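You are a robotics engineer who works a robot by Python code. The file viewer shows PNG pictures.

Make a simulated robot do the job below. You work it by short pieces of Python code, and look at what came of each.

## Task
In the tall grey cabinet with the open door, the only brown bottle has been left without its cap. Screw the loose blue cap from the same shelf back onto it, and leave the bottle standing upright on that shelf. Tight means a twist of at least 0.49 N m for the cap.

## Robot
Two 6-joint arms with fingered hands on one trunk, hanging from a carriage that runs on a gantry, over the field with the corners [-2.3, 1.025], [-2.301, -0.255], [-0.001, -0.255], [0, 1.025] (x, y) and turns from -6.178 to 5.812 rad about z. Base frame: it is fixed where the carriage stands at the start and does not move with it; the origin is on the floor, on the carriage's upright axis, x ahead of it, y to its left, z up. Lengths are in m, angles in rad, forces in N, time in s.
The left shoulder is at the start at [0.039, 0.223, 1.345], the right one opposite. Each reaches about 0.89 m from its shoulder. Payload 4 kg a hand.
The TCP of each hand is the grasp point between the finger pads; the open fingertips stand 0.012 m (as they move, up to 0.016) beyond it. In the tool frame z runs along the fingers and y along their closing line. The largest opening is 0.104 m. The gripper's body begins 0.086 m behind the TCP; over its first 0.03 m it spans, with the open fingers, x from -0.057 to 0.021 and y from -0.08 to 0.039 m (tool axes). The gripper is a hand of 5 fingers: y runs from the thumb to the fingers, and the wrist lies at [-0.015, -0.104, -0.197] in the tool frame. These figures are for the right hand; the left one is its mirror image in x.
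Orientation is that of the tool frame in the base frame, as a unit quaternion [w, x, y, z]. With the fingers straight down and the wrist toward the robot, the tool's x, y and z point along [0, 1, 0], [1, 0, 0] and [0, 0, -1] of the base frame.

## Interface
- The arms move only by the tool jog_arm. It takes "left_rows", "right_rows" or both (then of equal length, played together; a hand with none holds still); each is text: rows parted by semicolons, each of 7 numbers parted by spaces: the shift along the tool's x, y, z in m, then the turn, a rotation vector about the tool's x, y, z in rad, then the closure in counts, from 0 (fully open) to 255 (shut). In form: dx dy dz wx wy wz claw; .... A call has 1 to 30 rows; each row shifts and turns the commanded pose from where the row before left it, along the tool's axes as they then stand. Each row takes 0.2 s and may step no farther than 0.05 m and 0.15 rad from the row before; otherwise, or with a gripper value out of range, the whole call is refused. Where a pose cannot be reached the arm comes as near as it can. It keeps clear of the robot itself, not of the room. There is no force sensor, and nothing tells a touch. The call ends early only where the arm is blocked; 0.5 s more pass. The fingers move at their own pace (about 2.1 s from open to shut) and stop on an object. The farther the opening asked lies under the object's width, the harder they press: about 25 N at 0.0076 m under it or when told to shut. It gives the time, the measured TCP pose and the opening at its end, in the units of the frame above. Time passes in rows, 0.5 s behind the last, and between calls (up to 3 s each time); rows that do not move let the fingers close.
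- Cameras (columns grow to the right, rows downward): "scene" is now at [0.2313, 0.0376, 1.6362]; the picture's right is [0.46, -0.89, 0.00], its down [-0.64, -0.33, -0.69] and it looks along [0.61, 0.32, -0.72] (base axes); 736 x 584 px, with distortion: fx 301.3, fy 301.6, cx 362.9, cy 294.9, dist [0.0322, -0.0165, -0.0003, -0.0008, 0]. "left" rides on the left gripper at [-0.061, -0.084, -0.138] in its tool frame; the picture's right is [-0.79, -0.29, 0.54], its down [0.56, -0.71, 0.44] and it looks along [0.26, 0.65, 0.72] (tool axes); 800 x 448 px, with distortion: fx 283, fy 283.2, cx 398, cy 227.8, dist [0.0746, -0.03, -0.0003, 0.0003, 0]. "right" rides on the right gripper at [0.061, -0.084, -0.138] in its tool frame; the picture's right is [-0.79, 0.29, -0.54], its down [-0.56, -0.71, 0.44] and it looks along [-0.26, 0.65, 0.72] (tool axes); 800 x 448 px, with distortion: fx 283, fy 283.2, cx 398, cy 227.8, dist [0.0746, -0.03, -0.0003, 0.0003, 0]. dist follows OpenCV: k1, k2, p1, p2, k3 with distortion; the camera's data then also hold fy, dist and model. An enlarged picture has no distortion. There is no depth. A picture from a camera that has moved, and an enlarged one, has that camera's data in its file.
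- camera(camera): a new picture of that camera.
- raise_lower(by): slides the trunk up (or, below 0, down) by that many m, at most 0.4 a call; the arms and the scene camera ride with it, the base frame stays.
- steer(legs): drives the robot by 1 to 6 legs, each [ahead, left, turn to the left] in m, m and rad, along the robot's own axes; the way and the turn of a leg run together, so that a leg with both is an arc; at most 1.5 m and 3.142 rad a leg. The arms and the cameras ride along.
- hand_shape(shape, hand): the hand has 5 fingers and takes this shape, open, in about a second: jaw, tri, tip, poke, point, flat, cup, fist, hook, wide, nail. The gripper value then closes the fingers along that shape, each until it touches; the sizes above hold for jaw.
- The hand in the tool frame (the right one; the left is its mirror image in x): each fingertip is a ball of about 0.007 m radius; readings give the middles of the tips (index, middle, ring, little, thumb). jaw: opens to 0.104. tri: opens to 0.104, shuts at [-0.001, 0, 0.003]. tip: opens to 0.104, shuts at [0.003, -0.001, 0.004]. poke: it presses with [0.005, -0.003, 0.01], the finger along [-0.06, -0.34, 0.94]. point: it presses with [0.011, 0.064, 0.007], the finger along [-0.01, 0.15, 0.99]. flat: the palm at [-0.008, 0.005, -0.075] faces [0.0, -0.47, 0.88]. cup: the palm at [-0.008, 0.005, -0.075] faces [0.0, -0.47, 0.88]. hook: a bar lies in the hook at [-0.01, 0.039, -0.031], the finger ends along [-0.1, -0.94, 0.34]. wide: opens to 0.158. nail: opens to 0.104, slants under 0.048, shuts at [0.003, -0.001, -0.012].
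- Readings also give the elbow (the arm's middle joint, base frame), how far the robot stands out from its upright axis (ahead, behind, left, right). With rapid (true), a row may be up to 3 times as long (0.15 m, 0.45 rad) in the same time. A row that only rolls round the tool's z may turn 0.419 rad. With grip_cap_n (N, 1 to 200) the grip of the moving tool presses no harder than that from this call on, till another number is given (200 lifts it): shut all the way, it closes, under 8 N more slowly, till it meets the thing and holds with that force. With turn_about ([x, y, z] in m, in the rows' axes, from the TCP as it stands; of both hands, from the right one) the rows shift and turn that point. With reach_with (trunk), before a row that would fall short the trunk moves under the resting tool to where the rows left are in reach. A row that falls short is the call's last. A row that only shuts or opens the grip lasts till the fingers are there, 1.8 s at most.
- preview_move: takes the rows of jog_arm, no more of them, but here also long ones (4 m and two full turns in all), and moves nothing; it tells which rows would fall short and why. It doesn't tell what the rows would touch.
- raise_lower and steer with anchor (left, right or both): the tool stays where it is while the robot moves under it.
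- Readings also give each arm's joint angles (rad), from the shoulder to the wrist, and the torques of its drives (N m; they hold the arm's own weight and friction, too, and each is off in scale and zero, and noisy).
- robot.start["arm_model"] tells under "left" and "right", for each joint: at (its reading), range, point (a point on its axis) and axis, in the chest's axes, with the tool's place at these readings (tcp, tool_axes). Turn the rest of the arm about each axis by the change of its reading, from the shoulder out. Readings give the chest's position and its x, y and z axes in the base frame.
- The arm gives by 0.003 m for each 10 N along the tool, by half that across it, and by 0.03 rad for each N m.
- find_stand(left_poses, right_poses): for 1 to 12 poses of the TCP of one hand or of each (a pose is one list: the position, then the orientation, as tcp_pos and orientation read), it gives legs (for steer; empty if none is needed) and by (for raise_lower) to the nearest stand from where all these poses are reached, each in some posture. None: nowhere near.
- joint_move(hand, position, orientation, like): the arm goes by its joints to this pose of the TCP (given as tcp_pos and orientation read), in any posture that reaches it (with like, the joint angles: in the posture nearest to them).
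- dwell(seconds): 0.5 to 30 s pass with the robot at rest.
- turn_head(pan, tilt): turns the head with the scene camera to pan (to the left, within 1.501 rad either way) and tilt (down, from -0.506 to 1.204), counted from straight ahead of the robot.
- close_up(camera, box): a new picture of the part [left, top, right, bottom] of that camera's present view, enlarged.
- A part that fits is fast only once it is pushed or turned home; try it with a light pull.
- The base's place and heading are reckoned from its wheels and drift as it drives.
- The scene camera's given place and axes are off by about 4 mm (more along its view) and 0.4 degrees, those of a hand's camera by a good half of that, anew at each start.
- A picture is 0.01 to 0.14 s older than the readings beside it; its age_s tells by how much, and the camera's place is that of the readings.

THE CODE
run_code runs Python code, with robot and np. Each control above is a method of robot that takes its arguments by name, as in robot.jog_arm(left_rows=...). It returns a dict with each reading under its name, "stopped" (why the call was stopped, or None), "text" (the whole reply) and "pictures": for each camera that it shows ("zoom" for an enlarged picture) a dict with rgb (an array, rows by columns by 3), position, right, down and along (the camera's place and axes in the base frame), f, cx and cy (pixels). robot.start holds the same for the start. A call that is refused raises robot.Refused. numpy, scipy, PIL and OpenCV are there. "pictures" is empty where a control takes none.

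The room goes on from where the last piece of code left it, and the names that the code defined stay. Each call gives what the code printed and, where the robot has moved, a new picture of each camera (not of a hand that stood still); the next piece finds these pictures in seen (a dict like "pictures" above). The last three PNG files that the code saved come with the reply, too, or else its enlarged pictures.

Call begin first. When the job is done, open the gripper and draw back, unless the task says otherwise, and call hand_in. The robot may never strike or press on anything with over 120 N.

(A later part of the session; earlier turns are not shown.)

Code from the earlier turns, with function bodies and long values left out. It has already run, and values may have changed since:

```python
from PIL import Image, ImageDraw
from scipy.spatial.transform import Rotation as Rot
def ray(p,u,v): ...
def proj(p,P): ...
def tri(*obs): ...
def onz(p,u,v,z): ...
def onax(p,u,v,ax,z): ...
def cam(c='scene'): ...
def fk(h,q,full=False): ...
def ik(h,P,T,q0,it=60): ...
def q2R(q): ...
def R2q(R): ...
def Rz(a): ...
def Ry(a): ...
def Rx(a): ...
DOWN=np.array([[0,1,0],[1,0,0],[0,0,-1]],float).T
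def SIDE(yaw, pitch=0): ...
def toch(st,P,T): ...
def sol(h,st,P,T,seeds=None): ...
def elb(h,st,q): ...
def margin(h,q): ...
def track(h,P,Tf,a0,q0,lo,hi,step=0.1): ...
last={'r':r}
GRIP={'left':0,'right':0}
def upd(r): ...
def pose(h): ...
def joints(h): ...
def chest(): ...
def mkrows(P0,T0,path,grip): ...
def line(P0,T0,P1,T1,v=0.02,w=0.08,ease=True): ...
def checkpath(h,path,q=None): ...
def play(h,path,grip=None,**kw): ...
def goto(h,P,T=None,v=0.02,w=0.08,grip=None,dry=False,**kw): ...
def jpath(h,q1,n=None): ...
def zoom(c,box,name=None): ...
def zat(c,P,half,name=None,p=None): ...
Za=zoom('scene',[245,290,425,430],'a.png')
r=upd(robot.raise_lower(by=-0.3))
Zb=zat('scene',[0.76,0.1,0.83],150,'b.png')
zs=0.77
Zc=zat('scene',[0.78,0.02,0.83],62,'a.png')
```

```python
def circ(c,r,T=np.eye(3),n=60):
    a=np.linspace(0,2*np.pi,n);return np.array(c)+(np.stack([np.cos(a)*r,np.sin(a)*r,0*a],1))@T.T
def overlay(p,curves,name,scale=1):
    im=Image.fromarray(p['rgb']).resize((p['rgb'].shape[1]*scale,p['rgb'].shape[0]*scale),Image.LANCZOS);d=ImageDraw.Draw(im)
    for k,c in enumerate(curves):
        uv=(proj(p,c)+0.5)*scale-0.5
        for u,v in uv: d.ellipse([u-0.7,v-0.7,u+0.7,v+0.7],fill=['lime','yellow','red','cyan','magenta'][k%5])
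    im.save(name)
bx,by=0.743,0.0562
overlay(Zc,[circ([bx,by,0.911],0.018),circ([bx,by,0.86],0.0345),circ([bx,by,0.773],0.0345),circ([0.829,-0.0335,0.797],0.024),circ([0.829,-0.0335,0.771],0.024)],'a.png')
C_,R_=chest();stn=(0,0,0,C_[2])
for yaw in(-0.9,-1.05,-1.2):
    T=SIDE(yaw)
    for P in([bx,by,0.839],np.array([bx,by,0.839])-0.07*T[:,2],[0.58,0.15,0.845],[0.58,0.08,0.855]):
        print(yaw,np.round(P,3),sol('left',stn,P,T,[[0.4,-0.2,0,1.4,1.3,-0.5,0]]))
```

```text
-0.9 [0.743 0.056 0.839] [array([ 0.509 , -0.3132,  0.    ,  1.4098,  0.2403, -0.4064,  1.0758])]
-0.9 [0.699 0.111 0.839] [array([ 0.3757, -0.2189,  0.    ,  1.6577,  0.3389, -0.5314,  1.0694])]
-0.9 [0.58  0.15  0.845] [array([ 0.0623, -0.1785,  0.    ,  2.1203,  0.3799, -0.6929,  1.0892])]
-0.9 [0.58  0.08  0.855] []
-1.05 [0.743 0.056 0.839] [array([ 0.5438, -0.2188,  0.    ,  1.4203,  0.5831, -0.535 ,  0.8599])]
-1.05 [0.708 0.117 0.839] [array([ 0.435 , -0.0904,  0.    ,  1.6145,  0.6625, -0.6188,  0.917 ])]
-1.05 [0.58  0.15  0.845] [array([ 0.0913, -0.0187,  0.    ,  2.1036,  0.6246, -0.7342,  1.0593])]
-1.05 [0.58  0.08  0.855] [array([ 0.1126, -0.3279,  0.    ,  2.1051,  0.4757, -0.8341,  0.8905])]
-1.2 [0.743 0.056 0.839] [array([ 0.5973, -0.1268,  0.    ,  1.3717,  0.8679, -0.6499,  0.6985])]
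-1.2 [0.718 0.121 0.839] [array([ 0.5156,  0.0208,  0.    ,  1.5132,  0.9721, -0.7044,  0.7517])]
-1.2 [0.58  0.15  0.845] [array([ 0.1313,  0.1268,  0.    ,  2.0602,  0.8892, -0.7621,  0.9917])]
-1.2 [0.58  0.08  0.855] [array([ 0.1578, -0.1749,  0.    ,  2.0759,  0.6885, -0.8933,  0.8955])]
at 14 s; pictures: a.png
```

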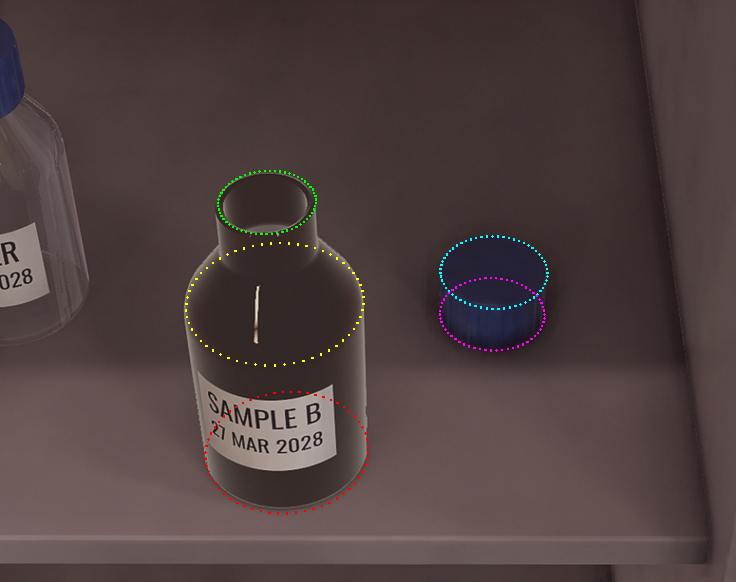

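```python
TL=SIDE(-1.05)
q1=sol('left',stn,[0.58,0.15,0.85],TL,[[0.1,0,0,2.1,0.6,-0.7,1.0]])[0]
path=jpath('left',q1,24)
print(np.array([p for p,t in path])[::4])
r=play('left',path)
```

```text
[[0.4799 0.253  0.7031]
 [0.5101 0.2251 0.7157]
 [0.535  0.1983 0.7355]
 [0.5543 0.1752 0.7615]
 [0.568  0.1585 0.7921]
 [0.5767 0.15   0.8252]]
left at [0.5795 0.1494 0.8485] err [-0.0007 -0.0005 -0.0015] rot [-0.008   0.003   0.0019] w 0.1037 q [ 0.096 -0.021  0.     2.105  0.62  -0.74   1.072] chest z 1.0446
at 20 s; pictures: scene, left
```

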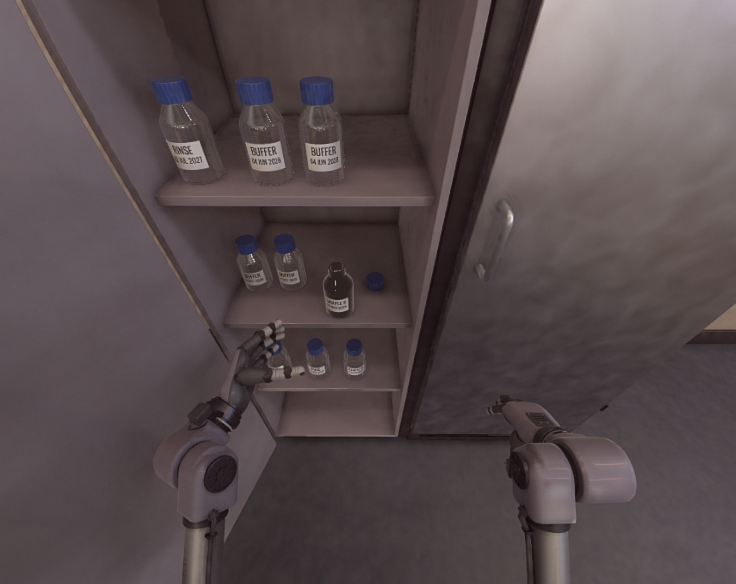

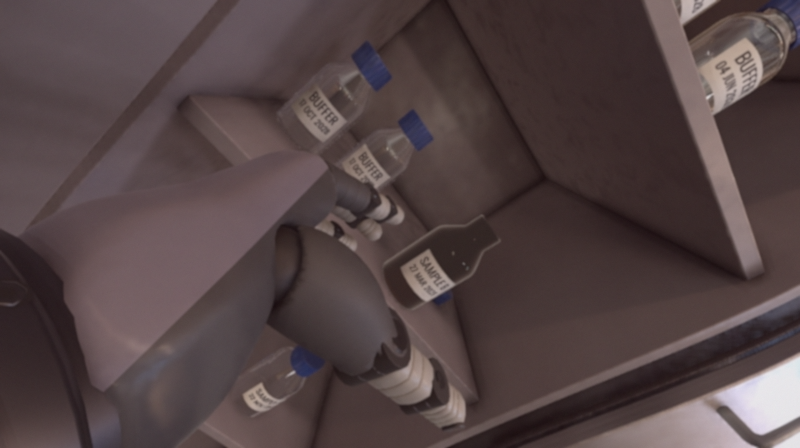

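```python
L1=cam('left')
Zl=zat('left',[bx,by,0.84],130,p=L1)
def bottle(c,T=np.eye(3)):
    c=np.array(c);u=T[:,2]
    return [circ(c,0.018,T),circ(c-0.051*u,0.0345,T),circ(c-0.138*u,0.0345,T)]
overlay(Zl,bottle([bx,by,0.911])+[np.linspace([0.697,-0.118,0.771],[0.697,0.33,0.771],200)],'a.png')
overlay(L1,[np.linspace([0.697,-0.118,0.771],[0.697,0.33,0.771],100),np.linspace([0.697,-0.118,1.08],[0.697,0.33,1.08],100),np.linspace([0.697,-0.118,1.08],[1.13,-0.118,1.08],100),np.linspace([0.697,-0.118,0.771],[1.13,-0.118,0.771],100)],'b.png',2)
print(L1['position'])
```

```text
[0.4387 0.2274 0.9093]
at 20 s; pictures: a.png, b.png
```

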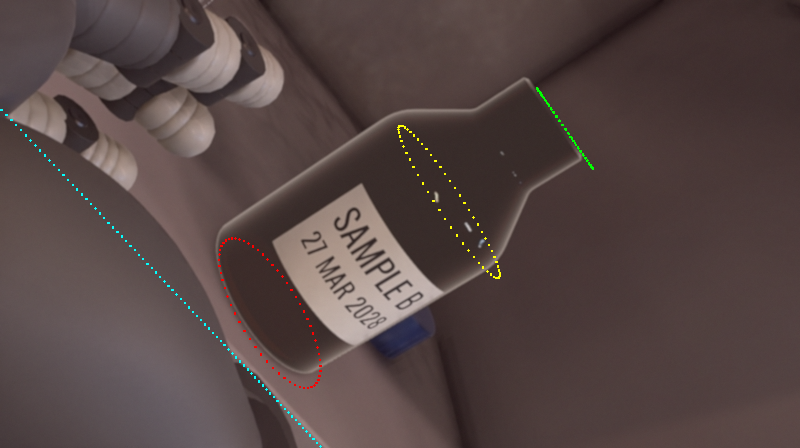

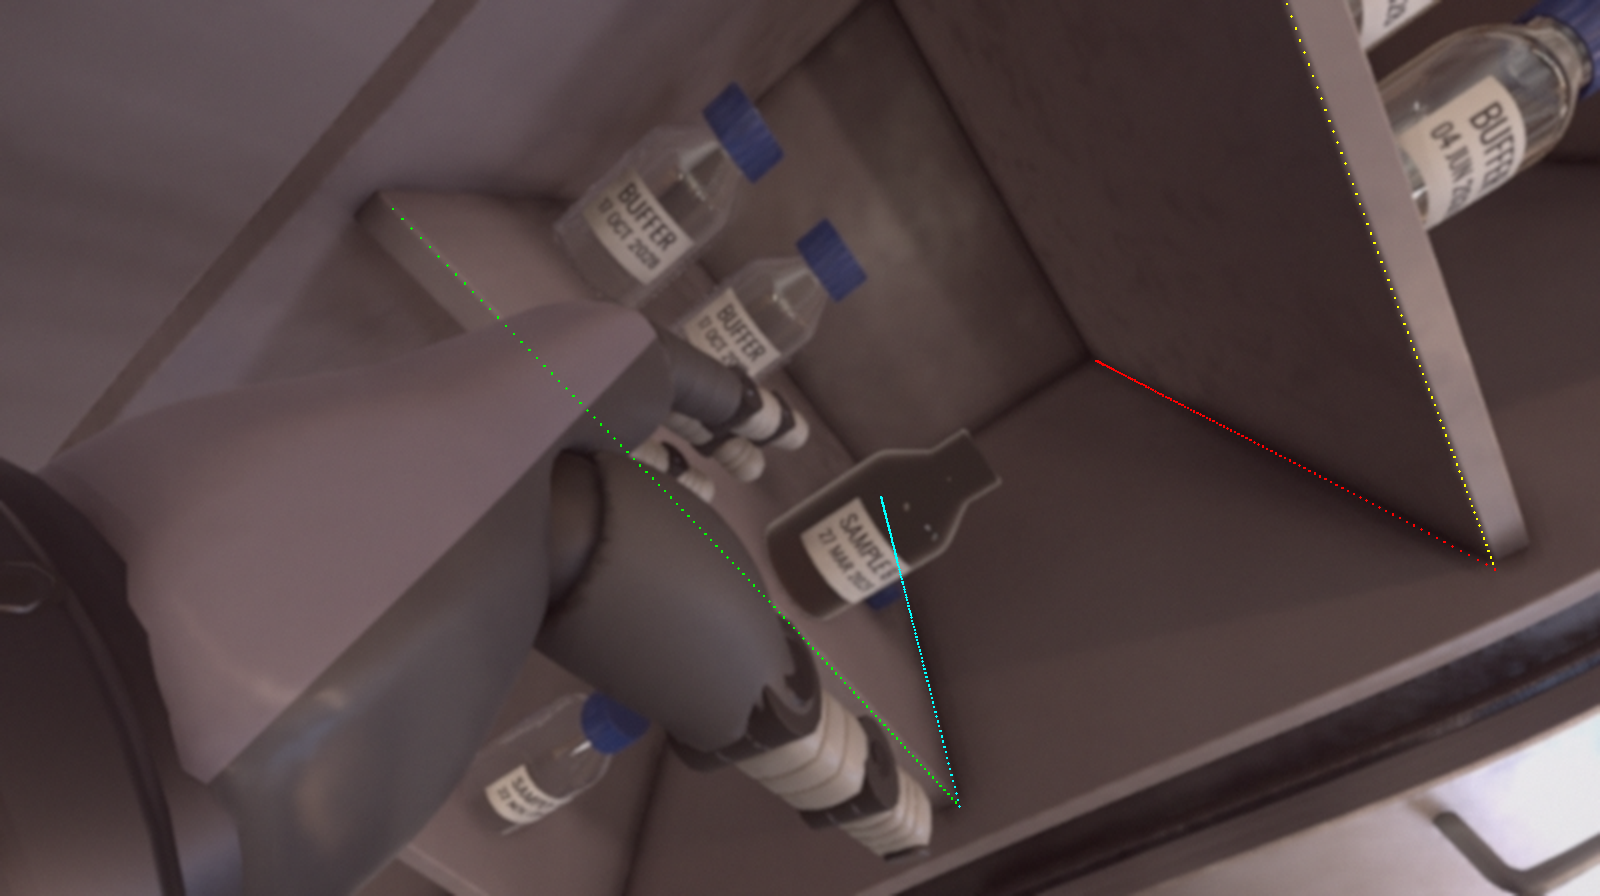

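```python
B0=np.array([0.745,0.060,0.911])
G=np.array([B0[0],B0[1],0.841])
r=goto('left',G-0.07*TL[:,2]+[0,0,0.004],TL,v=0.015)
L2=cam('left')
Zl2=zat('left',[B0[0],B0[1],0.85],200,p=L2)
overlay(Zl2,bottle(B0),'a.png')
Zs=zat('scene',[0.73,0.1,0.84],100,'b.png')
```

```text
left at [0.7112 0.1227 0.846 ] err [0.001 0.002 0.001] rot [ 0.0019  0.0005 -0.0032] w 0.1037 q [ 0.45  -0.075  0.     1.613  0.667 -0.63   0.93 ] chest z 1.0446
at 22 s; pictures: scene, left, a.png, b.png
```

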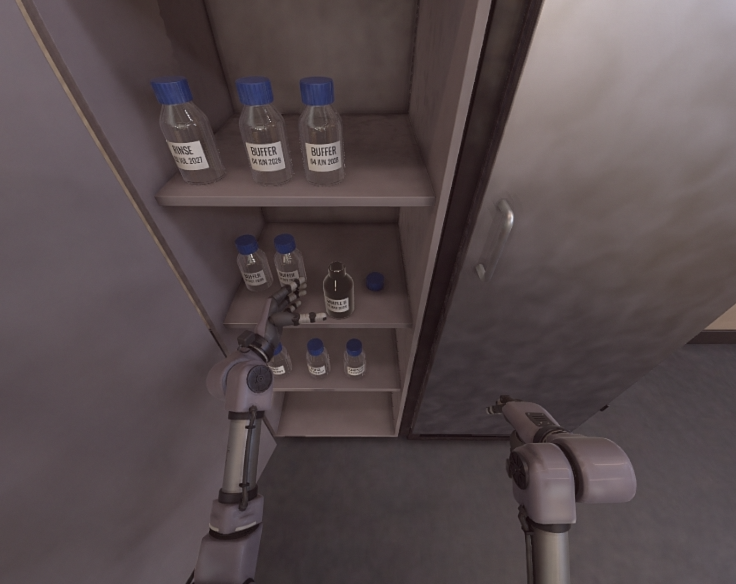

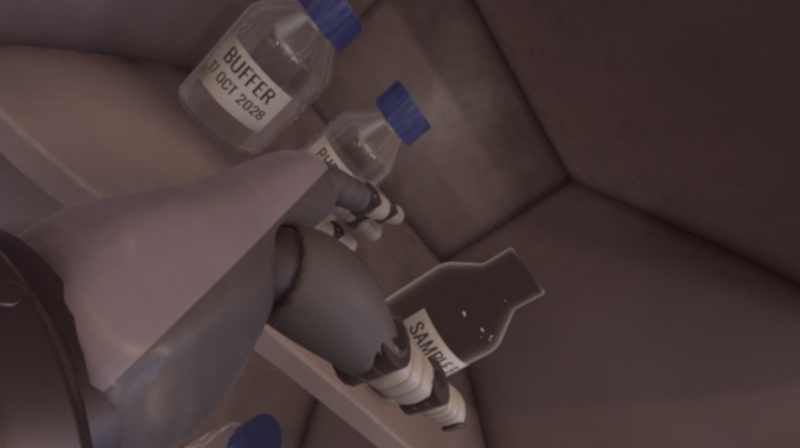

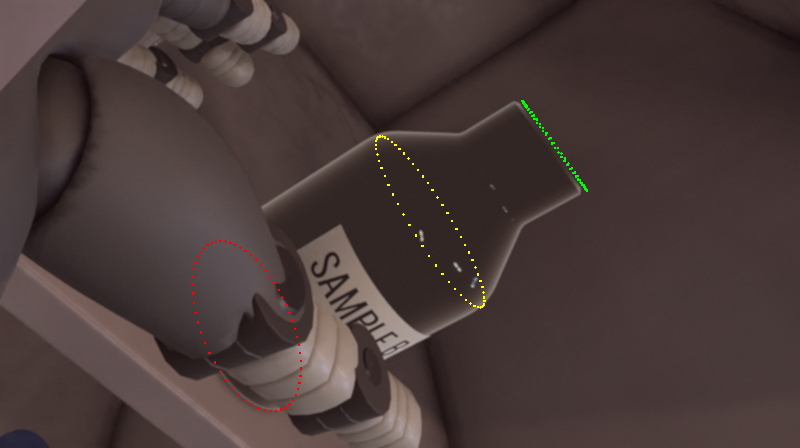

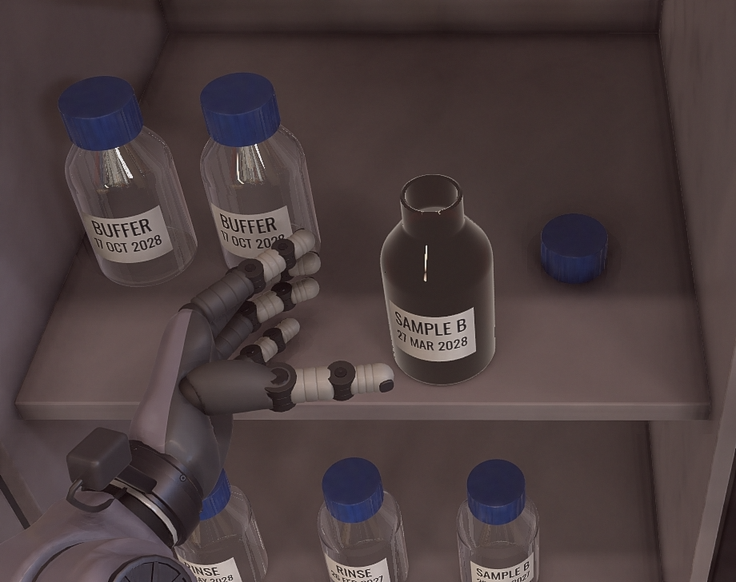

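```python
def tips(h):
    P,T=pose(h);return P+np.array(last['r'][h+'_fingertips'])@T.T
upd(robot.dwell(seconds=0.5))
print(proj(Zs,tips('left')))
print(tri((Zl,553,118),(Zl2,548,147),(Zs,432,194)))
r=goto('left',G+0.003*TL[:,2]+[0,0,-0.001],TL,v=0.008)
Zs=zat('scene',[0.73,0.07,0.84],70,'b.png')
```

```text
[[293.4093 237.0487]
 [299.6317 261.086 ]
 [297.5057 284.0429]
 [280.4467 324.2312]
 [367.8132 373.2393]]
(array([0.7471, 0.0584, 0.9087]), array([0.0019, 0.0004, 0.0022]))
left at [0.747  0.0562 0.8415] err [ 0.0005 -0.0012  0.0015] rot [ 0.0003 -0.0051  0.0043] w 0.1037 q [ 0.559 -0.216  0.     1.4    0.588 -0.522  0.853] chest z 1.0446
at 26 s; pictures: scene, left, b.png
```

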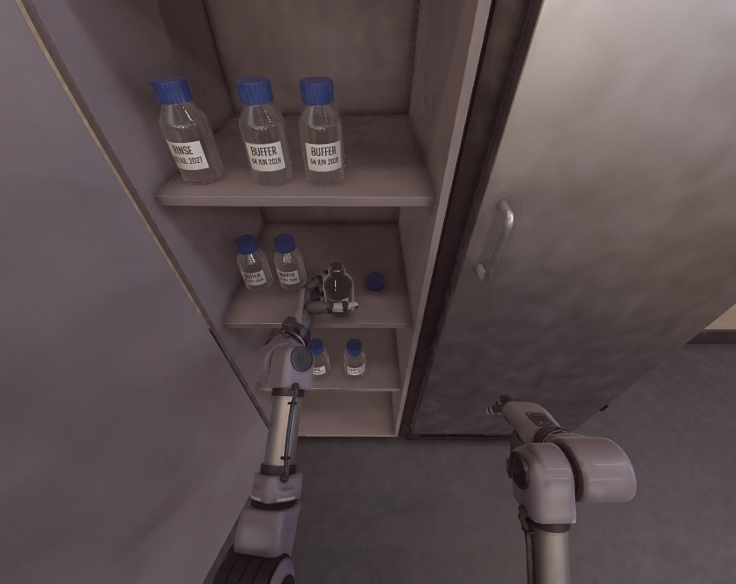

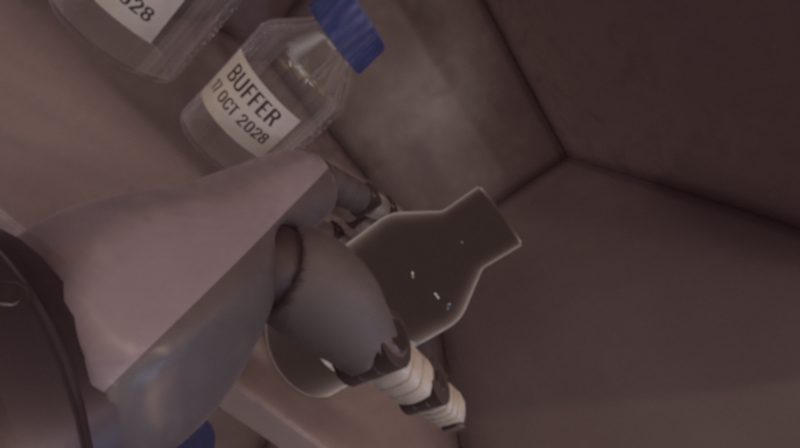

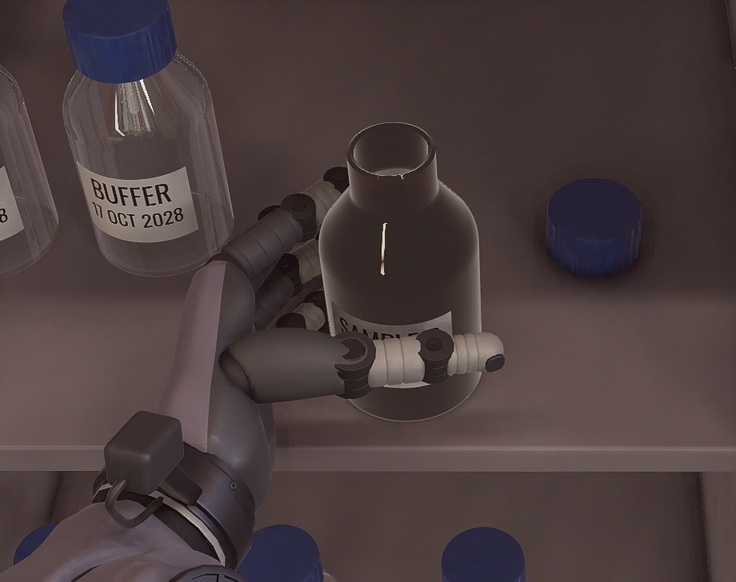

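```python
def grip(h,g,n=1,**kw):
    GRIP[h]=g
    r=upd(robot.jog_arm(**{h+'_rows':';'.join(['0 0 0 0 0 0 %d'%g]*n)},**kw))
    print(h,'w',r[h+'_gripper_width'],'tips',r[h+'_fingertips'],'stopped',r['stopped']);return r
r=grip('left',60)
r=grip('left',255,3,grip_cap_n=6)
r=grip('left',255,3,grip_cap_n=200)
print(pose('left'))
L3=cam('left');Zl3=zat('left',[B0[0],B0[1],0.86],220,p=L3)
overlay(Zl3,bottle([0.746,0.061,0.909]),'a.png')
Zs=zat('scene',[0.73,0.07,0.84],70,'b.png')
```

```text
left w 0.0783 tips [[-0.0092, 0.0459, 0.0048], [0.01, 0.046, 0.0038], [0.0299, 0.0474, -0.0004], [0.0529, 0.0463, -0.0146], [0.0002, -0.0436, 0.0032]] stopped None
left w 0.0605 tips [[-0.009, 0.0352, 0.0043], [0.01, 0.035, 0.004], [0.0292, 0.0374, -0.0001], [0.0516, 0.0375, -0.0107], [-0.0004, -0.0425, 0.0034]] stopped None
left w 0.0568 tips [[-0.0092, 0.0336, 0.0045], [0.01, 0.035, 0.004], [0.029, 0.0357, 0.0001], [0.0509, 0.0379, -0.0113], [-0.0005, -0.04, 0.0033]] stopped None
(array([0.747 , 0.056 , 0.8416]), array([[ 0.0053,  0.8668,  0.4986],
       [ 0.0035,  0.4986, -0.8668],
       [-1.    ,  0.0063, -0.0004]]))
at 29 s; pictures: scene, left, a.png, b.png
```

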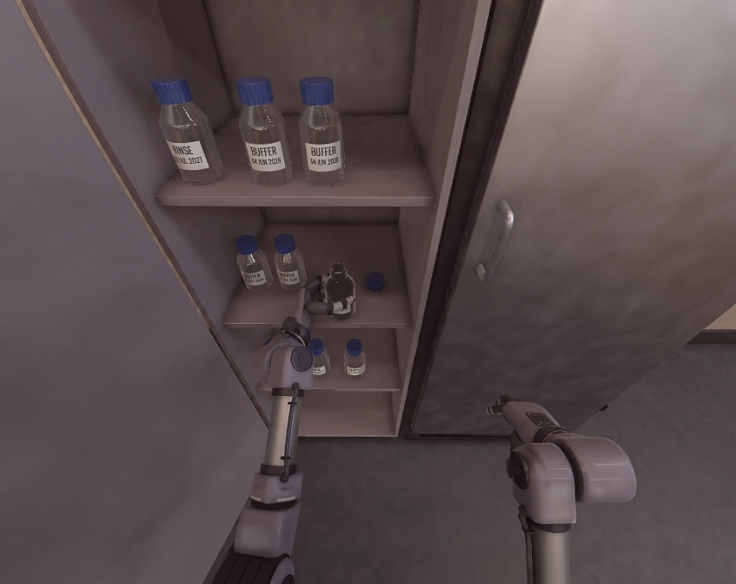

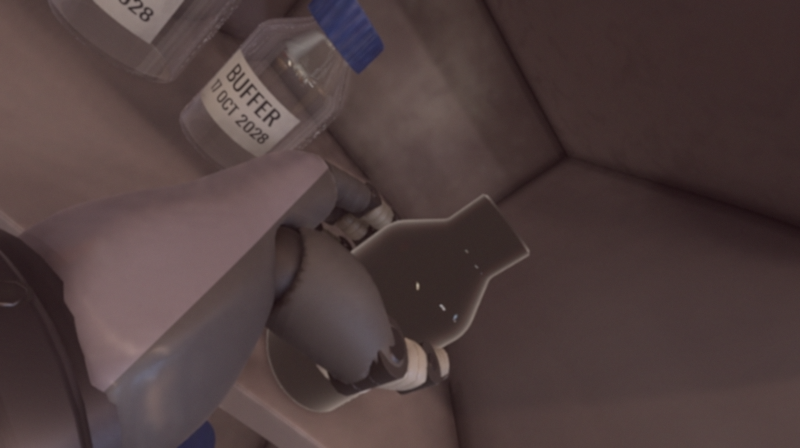

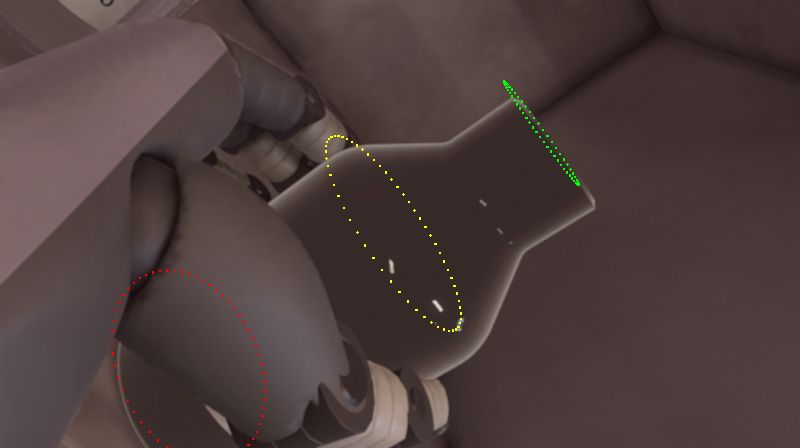

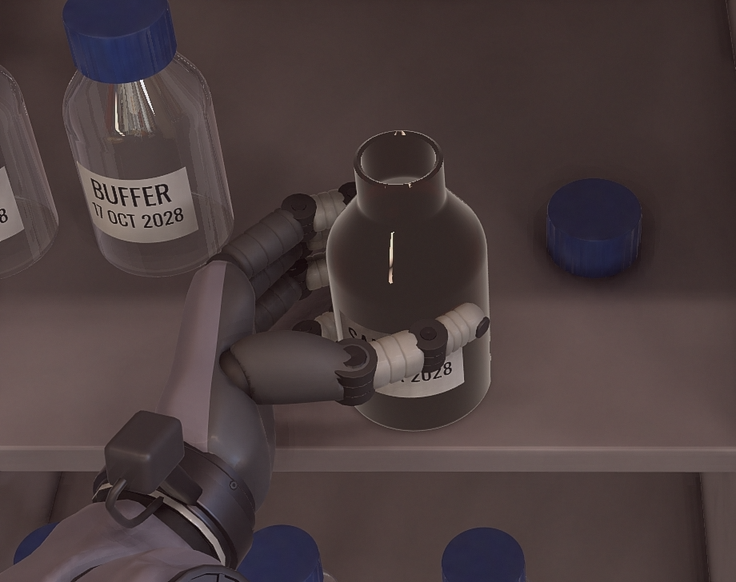

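```python
PG,TG=pose('left');print(PG)
r=goto('left',PG+[0,0,0.016],TL,v=0.004)
L4=cam('left');Zl4=zoom('left',[260,160,620,362]);Image.fromarray(Zl4['rgb']).save('a.png')
Zs=zat('scene',[0.73,0.07,0.84],70,'b.png')
print(r['left_fingertips'],r['left_joint torques'])
```

```text
[0.747  0.056  0.8416]
left at [0.7463 0.0556 0.8561] err [-0.0007 -0.0004 -0.0015] rot [-0.0037  0.0021  0.0063] w 0.0537 q [ 0.569 -0.227  0.     1.426  0.538 -0.553  0.909] chest z 1.0446
[[-0.0092, 0.0336, 0.0045], [0.0098, 0.0346, 0.0039], [0.0286, 0.0348, 0.0001], [0.0509, 0.0379, -0.0113], [-0.0001, -0.0377, 0.0029]] [18.13, -4.8, 0.3, 8.73, 0.01, 1.5, -0.06]
at 31 s; pictures: scene, left, a.png, b.png
```

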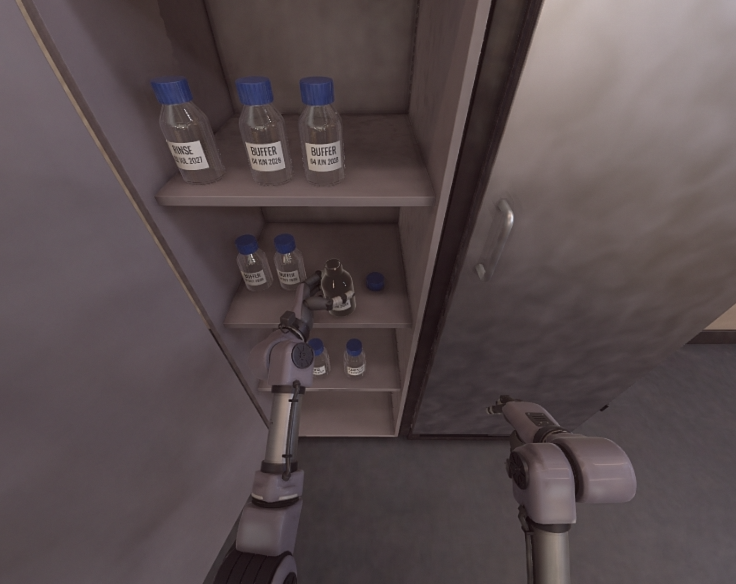

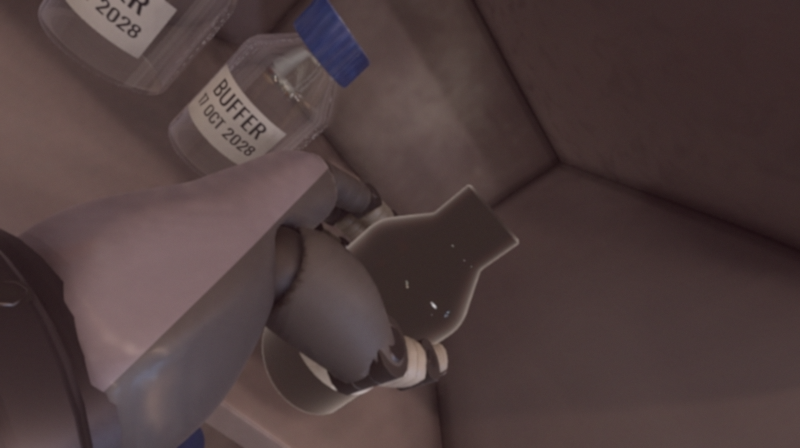

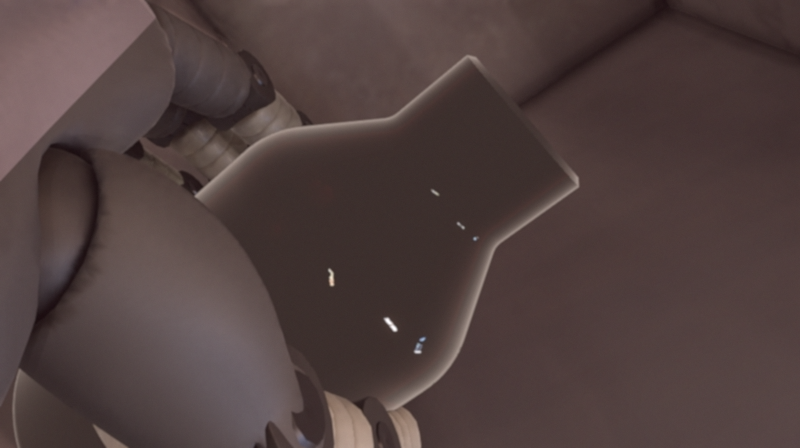

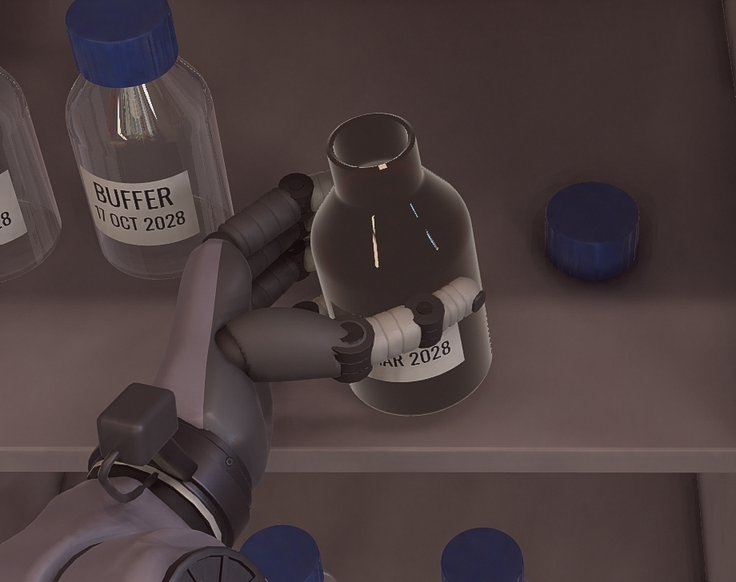

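```python
for i in range(3):
    r=upd(robot.dwell(seconds=2));print(r['left_gripper_width'],r['left_fingertips'])
Zl5=zoom('left',[260,160,620,362]);Image.fromarray(Zl5['rgb']).save('a.png')
Zs=zat('scene',[0.73,0.07,0.84],70,'b.png')
Zl5b=zoom('left',[160,160,660,440],'c.png')
```

```text
0.0537 [[-0.0092, 0.0336, 0.0045], [0.0098, 0.0346, 0.0039], [0.0286, 0.0348, 0.0001], [0.0509, 0.0379, -0.0113], [-0.0001, -0.0377, 0.0029]]
0.0531 [[-0.0092, 0.0336, 0.0045], [0.0098, 0.0346, 0.0039], [0.0286, 0.0348, 0.0001], [0.0511, 0.0387, -0.0108], [0.0006, -0.0383, 0.0025]]
0.053 [[-0.0092, 0.0336, 0.0045], [0.0098, 0.0346, 0.0039], [0.0286, 0.0348, 0.0001], [0.0511, 0.0387, -0.0108], [0.0, -0.0384, 0.0018]]
at 37 s; pictures: scene, a.png, b.png, c.png
```

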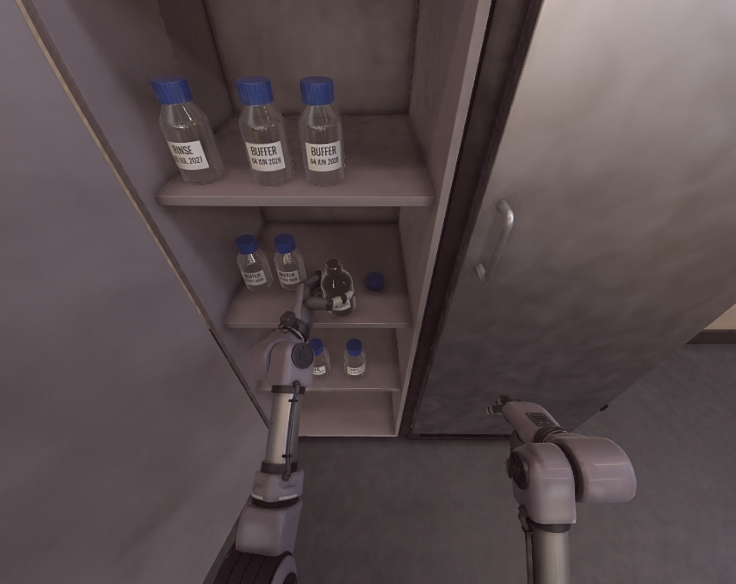

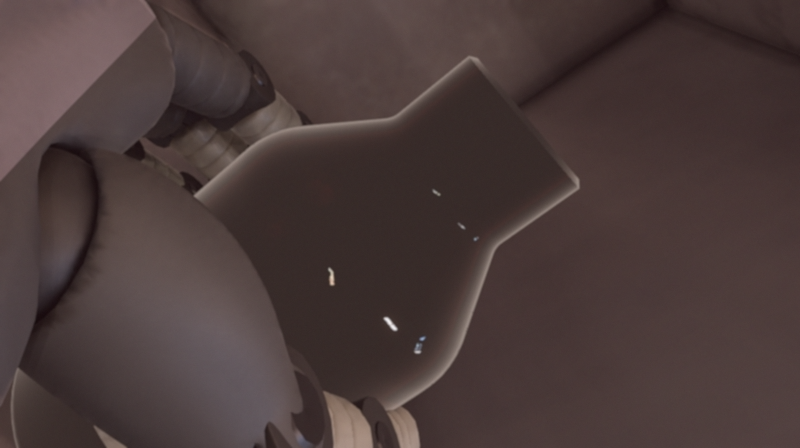

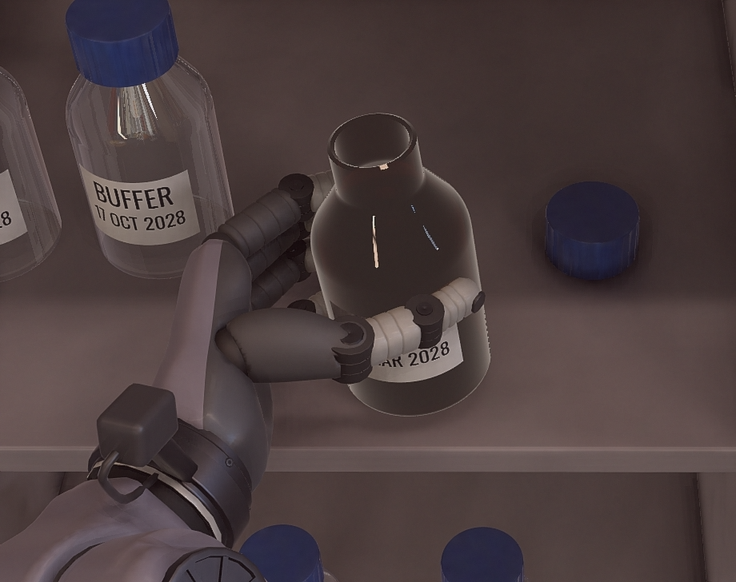

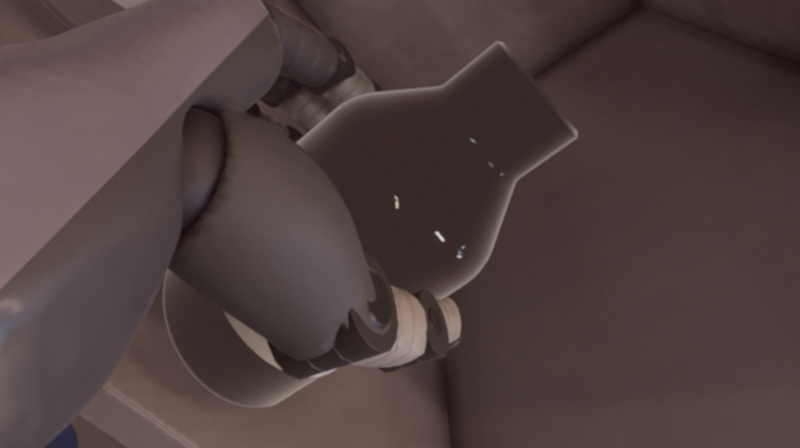

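```python
r=goto('left',[0.74,0.06,0.862],TL,v=0.005)
r=goto('left',[0.56,0.11,0.862],SIDE(-1.2),v=0.012)
upd(robot.dwell(seconds=0.5))
P,T=pose('left')
Zl6=zoom('left',[160,160,660,440],'a.png')
Zs6=zat('scene',P,80,'b.png')
print(last['r']['left_gripper_width'])
```

```text
left at [0.7408 0.0605 0.8619] err [ 0.0008  0.0005 -0.0001] rot [ 0.0026  0.0017 -0.0039] w 0.053 q [ 0.559 -0.218  0.     1.468  0.534 -0.588  0.918] chest z 1.0446
left at [0.5604 0.1098 0.8615] err [ 0.0004 -0.0002 -0.0005] rot [-0.0066  0.0028 -0.0007] w 0.0529 q [ 0.11  -0.056  0.     2.155  0.74  -0.878  0.984] chest z 1.0446
0.0529
at 44 s; pictures: scene, left, a.png, b.png
```

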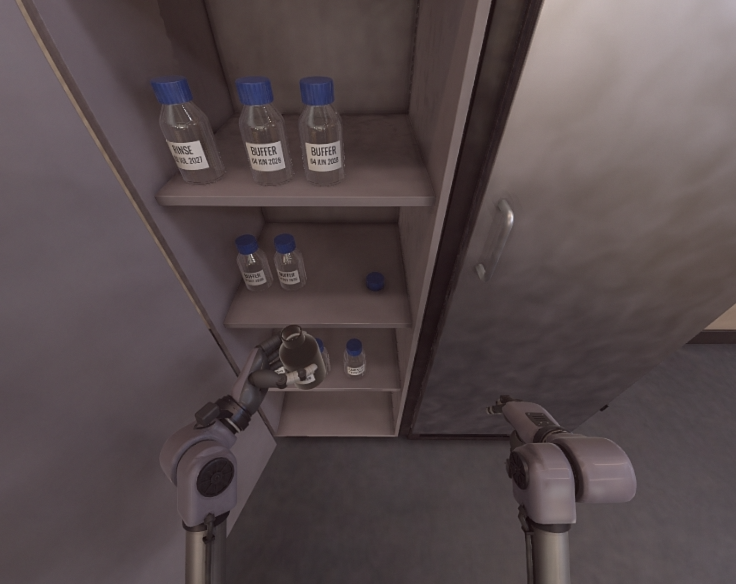

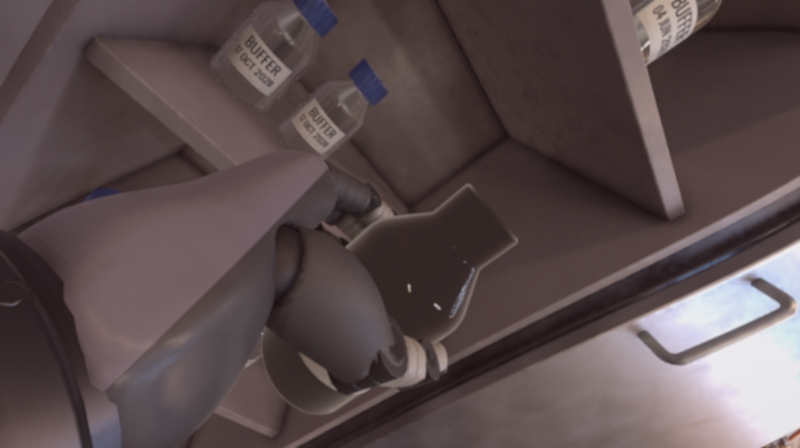

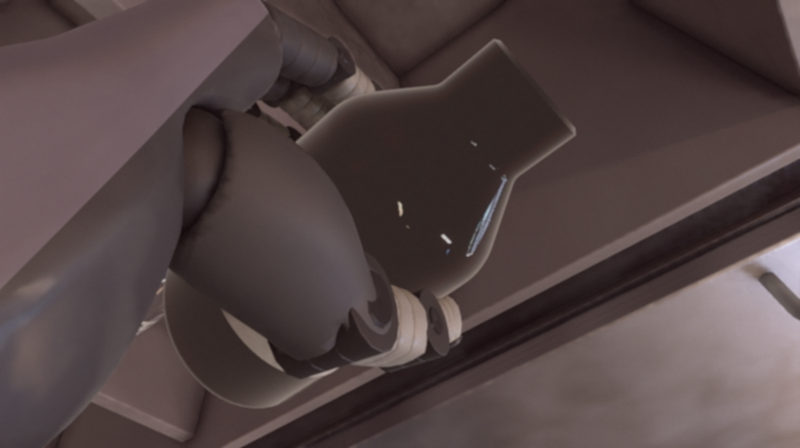

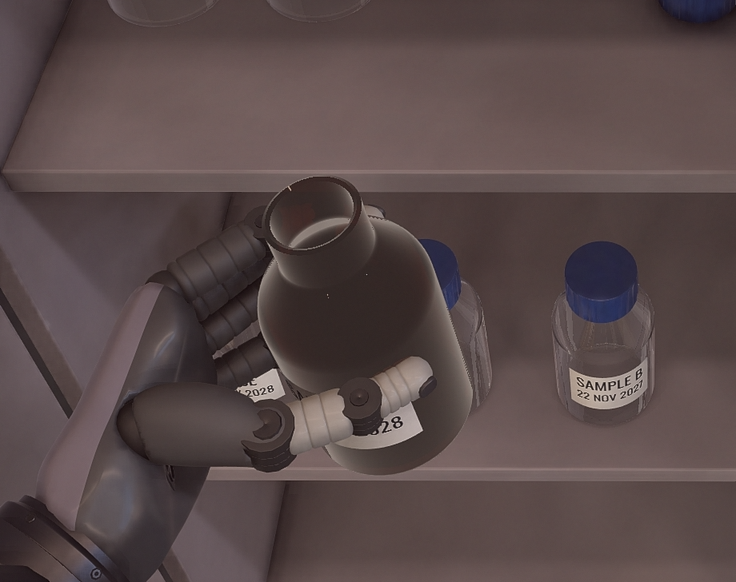

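```python
from scipy.optimize import least_squares
def polysdf(pts,poly):
    a=poly;b=np.roll(poly,-1,0);ab=b-a
    ap=pts[:,None,:]-a[None];t=np.clip((ap*ab).sum(2)/(ab*ab).sum(1),0,1)
    d=np.linalg.norm(ap-t[...,None]*ab,axis=2).min(1)
    x,y=pts[:,0:1],pts[:,1:2]
    cond=((a[:,1]>y)!=(b[:,1]>y))&(x<(b[:,0]-a[:,0])*(y-a[:,1])/(b[:,1]-a[:,1]+1e-15)+a[:,0])
    return np.where(cond.sum(1)%2==1,-d,d)
def bprof(rn=0.018,hn=0.023,rb=0.0345,hs=0.047,H=0.139):
    k=0.004
    return np.array([[-1,0],[rn,0],[rn,hn],[rb-k*(rb-rn)/(hs-hn),hs-k],[rb-0.0006,hs+0.0005],[rb,hs+k+0.001],[rb,H-0.004],[rb-0.001,H-0.0012],[rb-0.004,H],[-1,H]])
def silres(o,d,c,u,prof):
    t0=(c-u*prof[:,1].max()/2-o)@d;ts=t0+np.linspace(-0.09,0.09,181)
    for it in range(2):
        X=o+ts[:,None]*d-c;h=-X@u;rho=np.linalg.norm(X+h[:,None]*u,axis=1)
        sd=polysdf(np.stack([rho,h],1),prof);i=sd.argmin();ts=ts[i]+np.linspace(-0.001,0.001,21)
    return sd[i]
def ringres(o,d,c,u,R):
    t=(c-o)@u/(d@u);v=o+t*d-c;n=np.linalg.norm(v);tan=np.cross(u,v/n);m=np.cross(tan,d);m/=np.linalg.norm(m)
    return (n-R)*abs(m@v/n)
def axis(a,b): u=np.array([a,b,1.]);return u/np.linalg.norm(u)
def Taxis(u):
    x=np.cross([0,1,0],u);x/=np.linalg.norm(x);return np.stack([x,np.cross(u,x),u],1)
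# profile from the standing bottle
p1=[(527,78),(502,93),(477,108),(450,110),(420,109),(395,114),(340,148),(280,187),(230,220),(216,245),(222,285),(250,340),(280,366),(305,373),(350,348),(440,296),(485,270),(503,248),(516,220),(530,188),(556,173),(582,157)]
p2=[(516,101),(490,117),(461,133),(430,133),(400,131),(375,135),(320,169),(270,201),(582,191),(552,208),(522,226),(508,257),(494,287),(480,305),(440,329)]
R1=[ray(Zl,*p) for p in p1];R2=[ray(Zl2,*p) for p in p2]
ringC=[(216,205),(230,182),(265,172),(300,180),(316,203),(300,227),(266,235),(232,227)]
silC=[(184,310),(190,370),(198,430),(207,475),(240,501),(285,509),(330,500),(362,475),(366,400),(364,310),(218,235),(319,235)]
R3=[ray(Zc,*p) for p in ringC];R4=[ray(Zc,*p) for p in silC]
def f(x):
    c=x[:3];pr=bprof(*x[3:8]);u=np.array([0,0,1.]);off=x[8:11]
    return np.r_[[silres(o,d,c,u,pr) for o,d in R1+R2],[ringres(o+off,d,c,u,x[3]) for o,d in R3],[silres(o+off,d,c,u,pr) for o,d in R4],off*0.05]*1000
res=least_squares(f,[0.746,0.061,0.909,0.018,0.023,0.0345,0.047,0.139,0,0.004,0],x_scale=0.001,diff_step=None)
print(res.x,np.round(res.fun,1));PB=res.x[3:8];B0=res.x[:3].copy()
```

```text
[ 0.7431  0.0626  0.9099  0.018   0.0221  0.0347  0.0476  0.1367  0.006   0.0065 -0.0058] [ 0.2 -0.2  0.2 -0.1  0.4 -0.6 -0.3 -0.1  0.  -0.9 -0.   1.1  0.  -0.1 -0.5 -0.1  0.1  0.   0.1 -0.5 -0.2  0.3  0.1  0.1 -0.1 -0.4  0.   0.1  0.1  0.  -0.1
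  0.1 -0.2 -0.1 -0.1 -0.2  0.3  0.   0.1 -0.3 -0.4  0.3  0.6 -0.1 -0.4 -0.   0.4  0.4  0.7 -0.7 -1.  -0.   1.4 -0.4 -0.1  0.4  0.6  0.3  0.3 -0.3]
at 44 s; pictures: none, as the robot has not moved
```

```python
PB=np.array([0.018,0.0222,0.0346,0.0476,0.138])
def fitbottle(obs,c0,prior=0.1):
    # obs: list of (pic, sil pts, ring pts, offset prior or None)
    pr=bprof(*PB);RR=[([ray(p,*a) for a in sp],[ray(p,*a) for a in rp],of) for p,sp,rp,of in obs]
    no=sum(o[2] is not None for o in RR)
    def f(x):
        c=x[:3];u=axis(x[3],x[4]);out=[];k=5
        for S,Rg,of in RR:
            off=np.zeros(3)
            if of is not None: off=x[k:k+3];k+=3;out+=list((off-of)*prior)
            out+=[silres(o+off,d,c,u,pr) for o,d in S]+[ringres(o+off,d,c,u,PB[0]) for o,d in Rg]
        return np.array(out)*1000
    res=least_squares(f,np.r_[c0,0,0,np.zeros(3*no)],x_scale=np.r_[[0.001]*3,0.01,0.01,[0.001]*(3*no)],loss='soft_l1',f_scale=0.5)
    print('fit',res.x,'rms',np.sqrt(np.mean(res.fun**2)));return res.x[:3],axis(*res.x[3:5]),res
sl=[(498,39),(470,62),(441,85),(400,89),(370,92),(330,115),(300,141),(576,131),(545,155),(514,179),(503,220),(490,255),(455,287),(320,377),(290,397),(260,408),(230,404),(200,385),(175,345),(164,300)]
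sr=[(262,222),(290,185),(330,177),(355,190),(362,207),(345,237),(300,254),(270,246)]
ss=[(257,305),(262,340),(277,372),(420,240),(440,290),(462,355),(473,400),(450,452),(400,474),(360,470),(330,452)]
P,T=pose('left')
c,u,res=fitbottle([(Zl6,sl,[],None),(Zs6,ss,sr,np.array([0.003,0.006,-0.003]))],P+[0,0,0.068])
print(np.round(res.fun,1))
cB=T.T@(c-P);uB=T.T@u;print('in tool',cB,uB,'lean deg',np.degrees(np.arccos(u[2])))
overlay(Zl6,bottle(c,Taxis(u)),'a.png');overlay(Zs6,bottle(c-res.x[5:8],Taxis(u)),'b.png')
```

```text
fit [ 0.5512  0.1247  0.9263  0.0014  0.1039  0.0014  0.004  -0.003 ] rms 0.5983962649510258
[-0.1 -0.   0.   0.2  0.4 -0.3 -0.1 -0.5 -0.3 -0.5  0.4  0.3 -0.4 -0.1 -0.   0.4  0.4  0.3 -0.4 -0.1 -0.2 -0.2  0.   0.3  1.1  1.9  1.  -0.2 -0.9  0.   1.5
 -0.4 -1.4 -0.9 -0.  -0.1 -0.2  0.2  1.   0.3 -0.4  0.3]
in tool [-0.0649 -0.0038 -0.0169] [-0.9953  0.0336 -0.0907] lean deg 5.929549018150594
at 44 s; pictures: a.png, b.png
```

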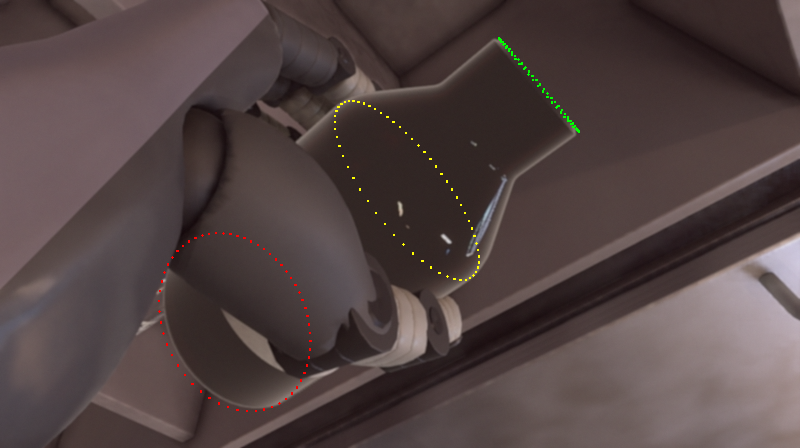

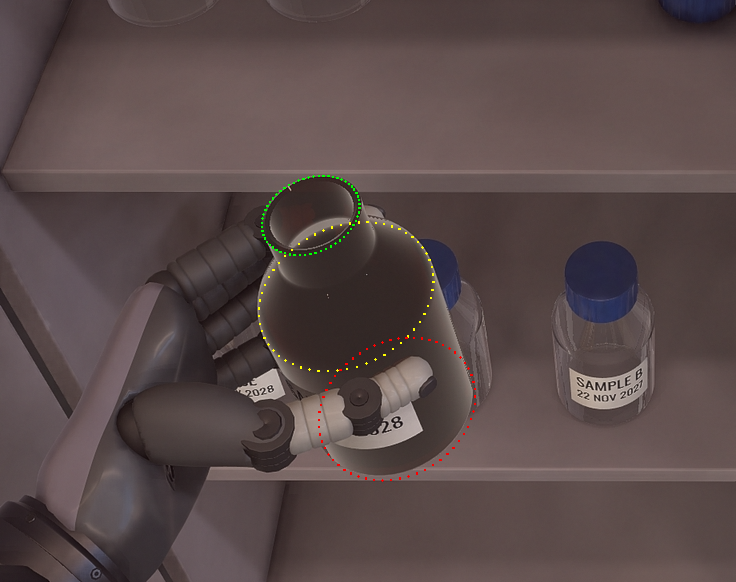

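```python
def align(a,b):
    v=np.cross(a,b);n=np.linalg.norm(v)
    return np.eye(3) if n<1e-9 else Rot.from_rotvec(v/n*np.arctan2(n,a@b)).as_matrix()
def LB(yaw): return SIDE(yaw)@align(uB,np.array([-1.,0,0]))
r=goto('left',[0.47,0.03,0.76],LB(-1.55),v=0.012,w=0.04)
r=upd(robot.hand_shape(shape='tri',hand='right'));print(r['right_fingertips'],r['right_gripper_width'])
cap0=np.array([0.830,-0.028,0.788])
for stt in[(0,0.04,0.4,1.045),(0,0.06,0.4,1.045),(0,0.06,0.45,1.045)]:
    for psi in(0,-0.1):
        for q in sol('right',stt,cap0,Rz(psi)@DOWN,[[0.9,0.1,0,1,0,-1.2,0.3]]): print(stt,psi,q,elb('right',stt,q)[3])
```

```text
left at [0.4687 0.031  0.7591] err [-0.0013  0.001  -0.0009] rot [-0.0002 -0.0005  0.0042] w 0.0529 q [-0.07  -0.098  0.     2.103  1.105 -1.052  0.49 ] chest z 1.0446
[[0.0103, 0.0574, 0.0032], [-0.0092, 0.0599, 0.0043], [-0.0262, -0.0069, -0.0522], [-0.0424, -0.011, -0.0563], [-0.0008, -0.0584, 0.0023]] 0.1039
(0, 0.04, 0.4, 1.045) 0 [ 1.0254  0.1348  0.      0.901  -0.117  -1.3118  0.3006] [ 0.4246 -0.0728  0.894 ]
(0, 0.04, 0.4, 1.045) -0.1 [ 1.0332  0.1171  0.      0.8744 -0.1932 -1.3158  0.409 ] [ 0.424  -0.0665  0.896 ]
(0, 0.06, 0.4, 1.045) 0 [ 1.0066  0.1707  0.      0.9361 -0.0814 -1.3263  0.2789] [ 0.4253 -0.0658  0.8893]
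(0, 0.06, 0.4, 1.045) -0.1 [ 1.0135  0.1523  0.      0.9124 -0.1583 -1.3304  0.3853] [ 0.4246 -0.0593  0.8908]
(0, 0.06, 0.45, 1.045) 0 [ 0.9546  0.2382  0.      1.0246 -0.042  -1.3705  0.2935] [ 0.4298 -0.0702  0.8765]
(0, 0.06, 0.45, 1.045) -0.1 [ 0.962   0.2186  0.      1.0021 -0.1193 -1.3764  0.3951] [ 0.4292 -0.0632  0.8777]
at 48 s; pictures: scene, left
```

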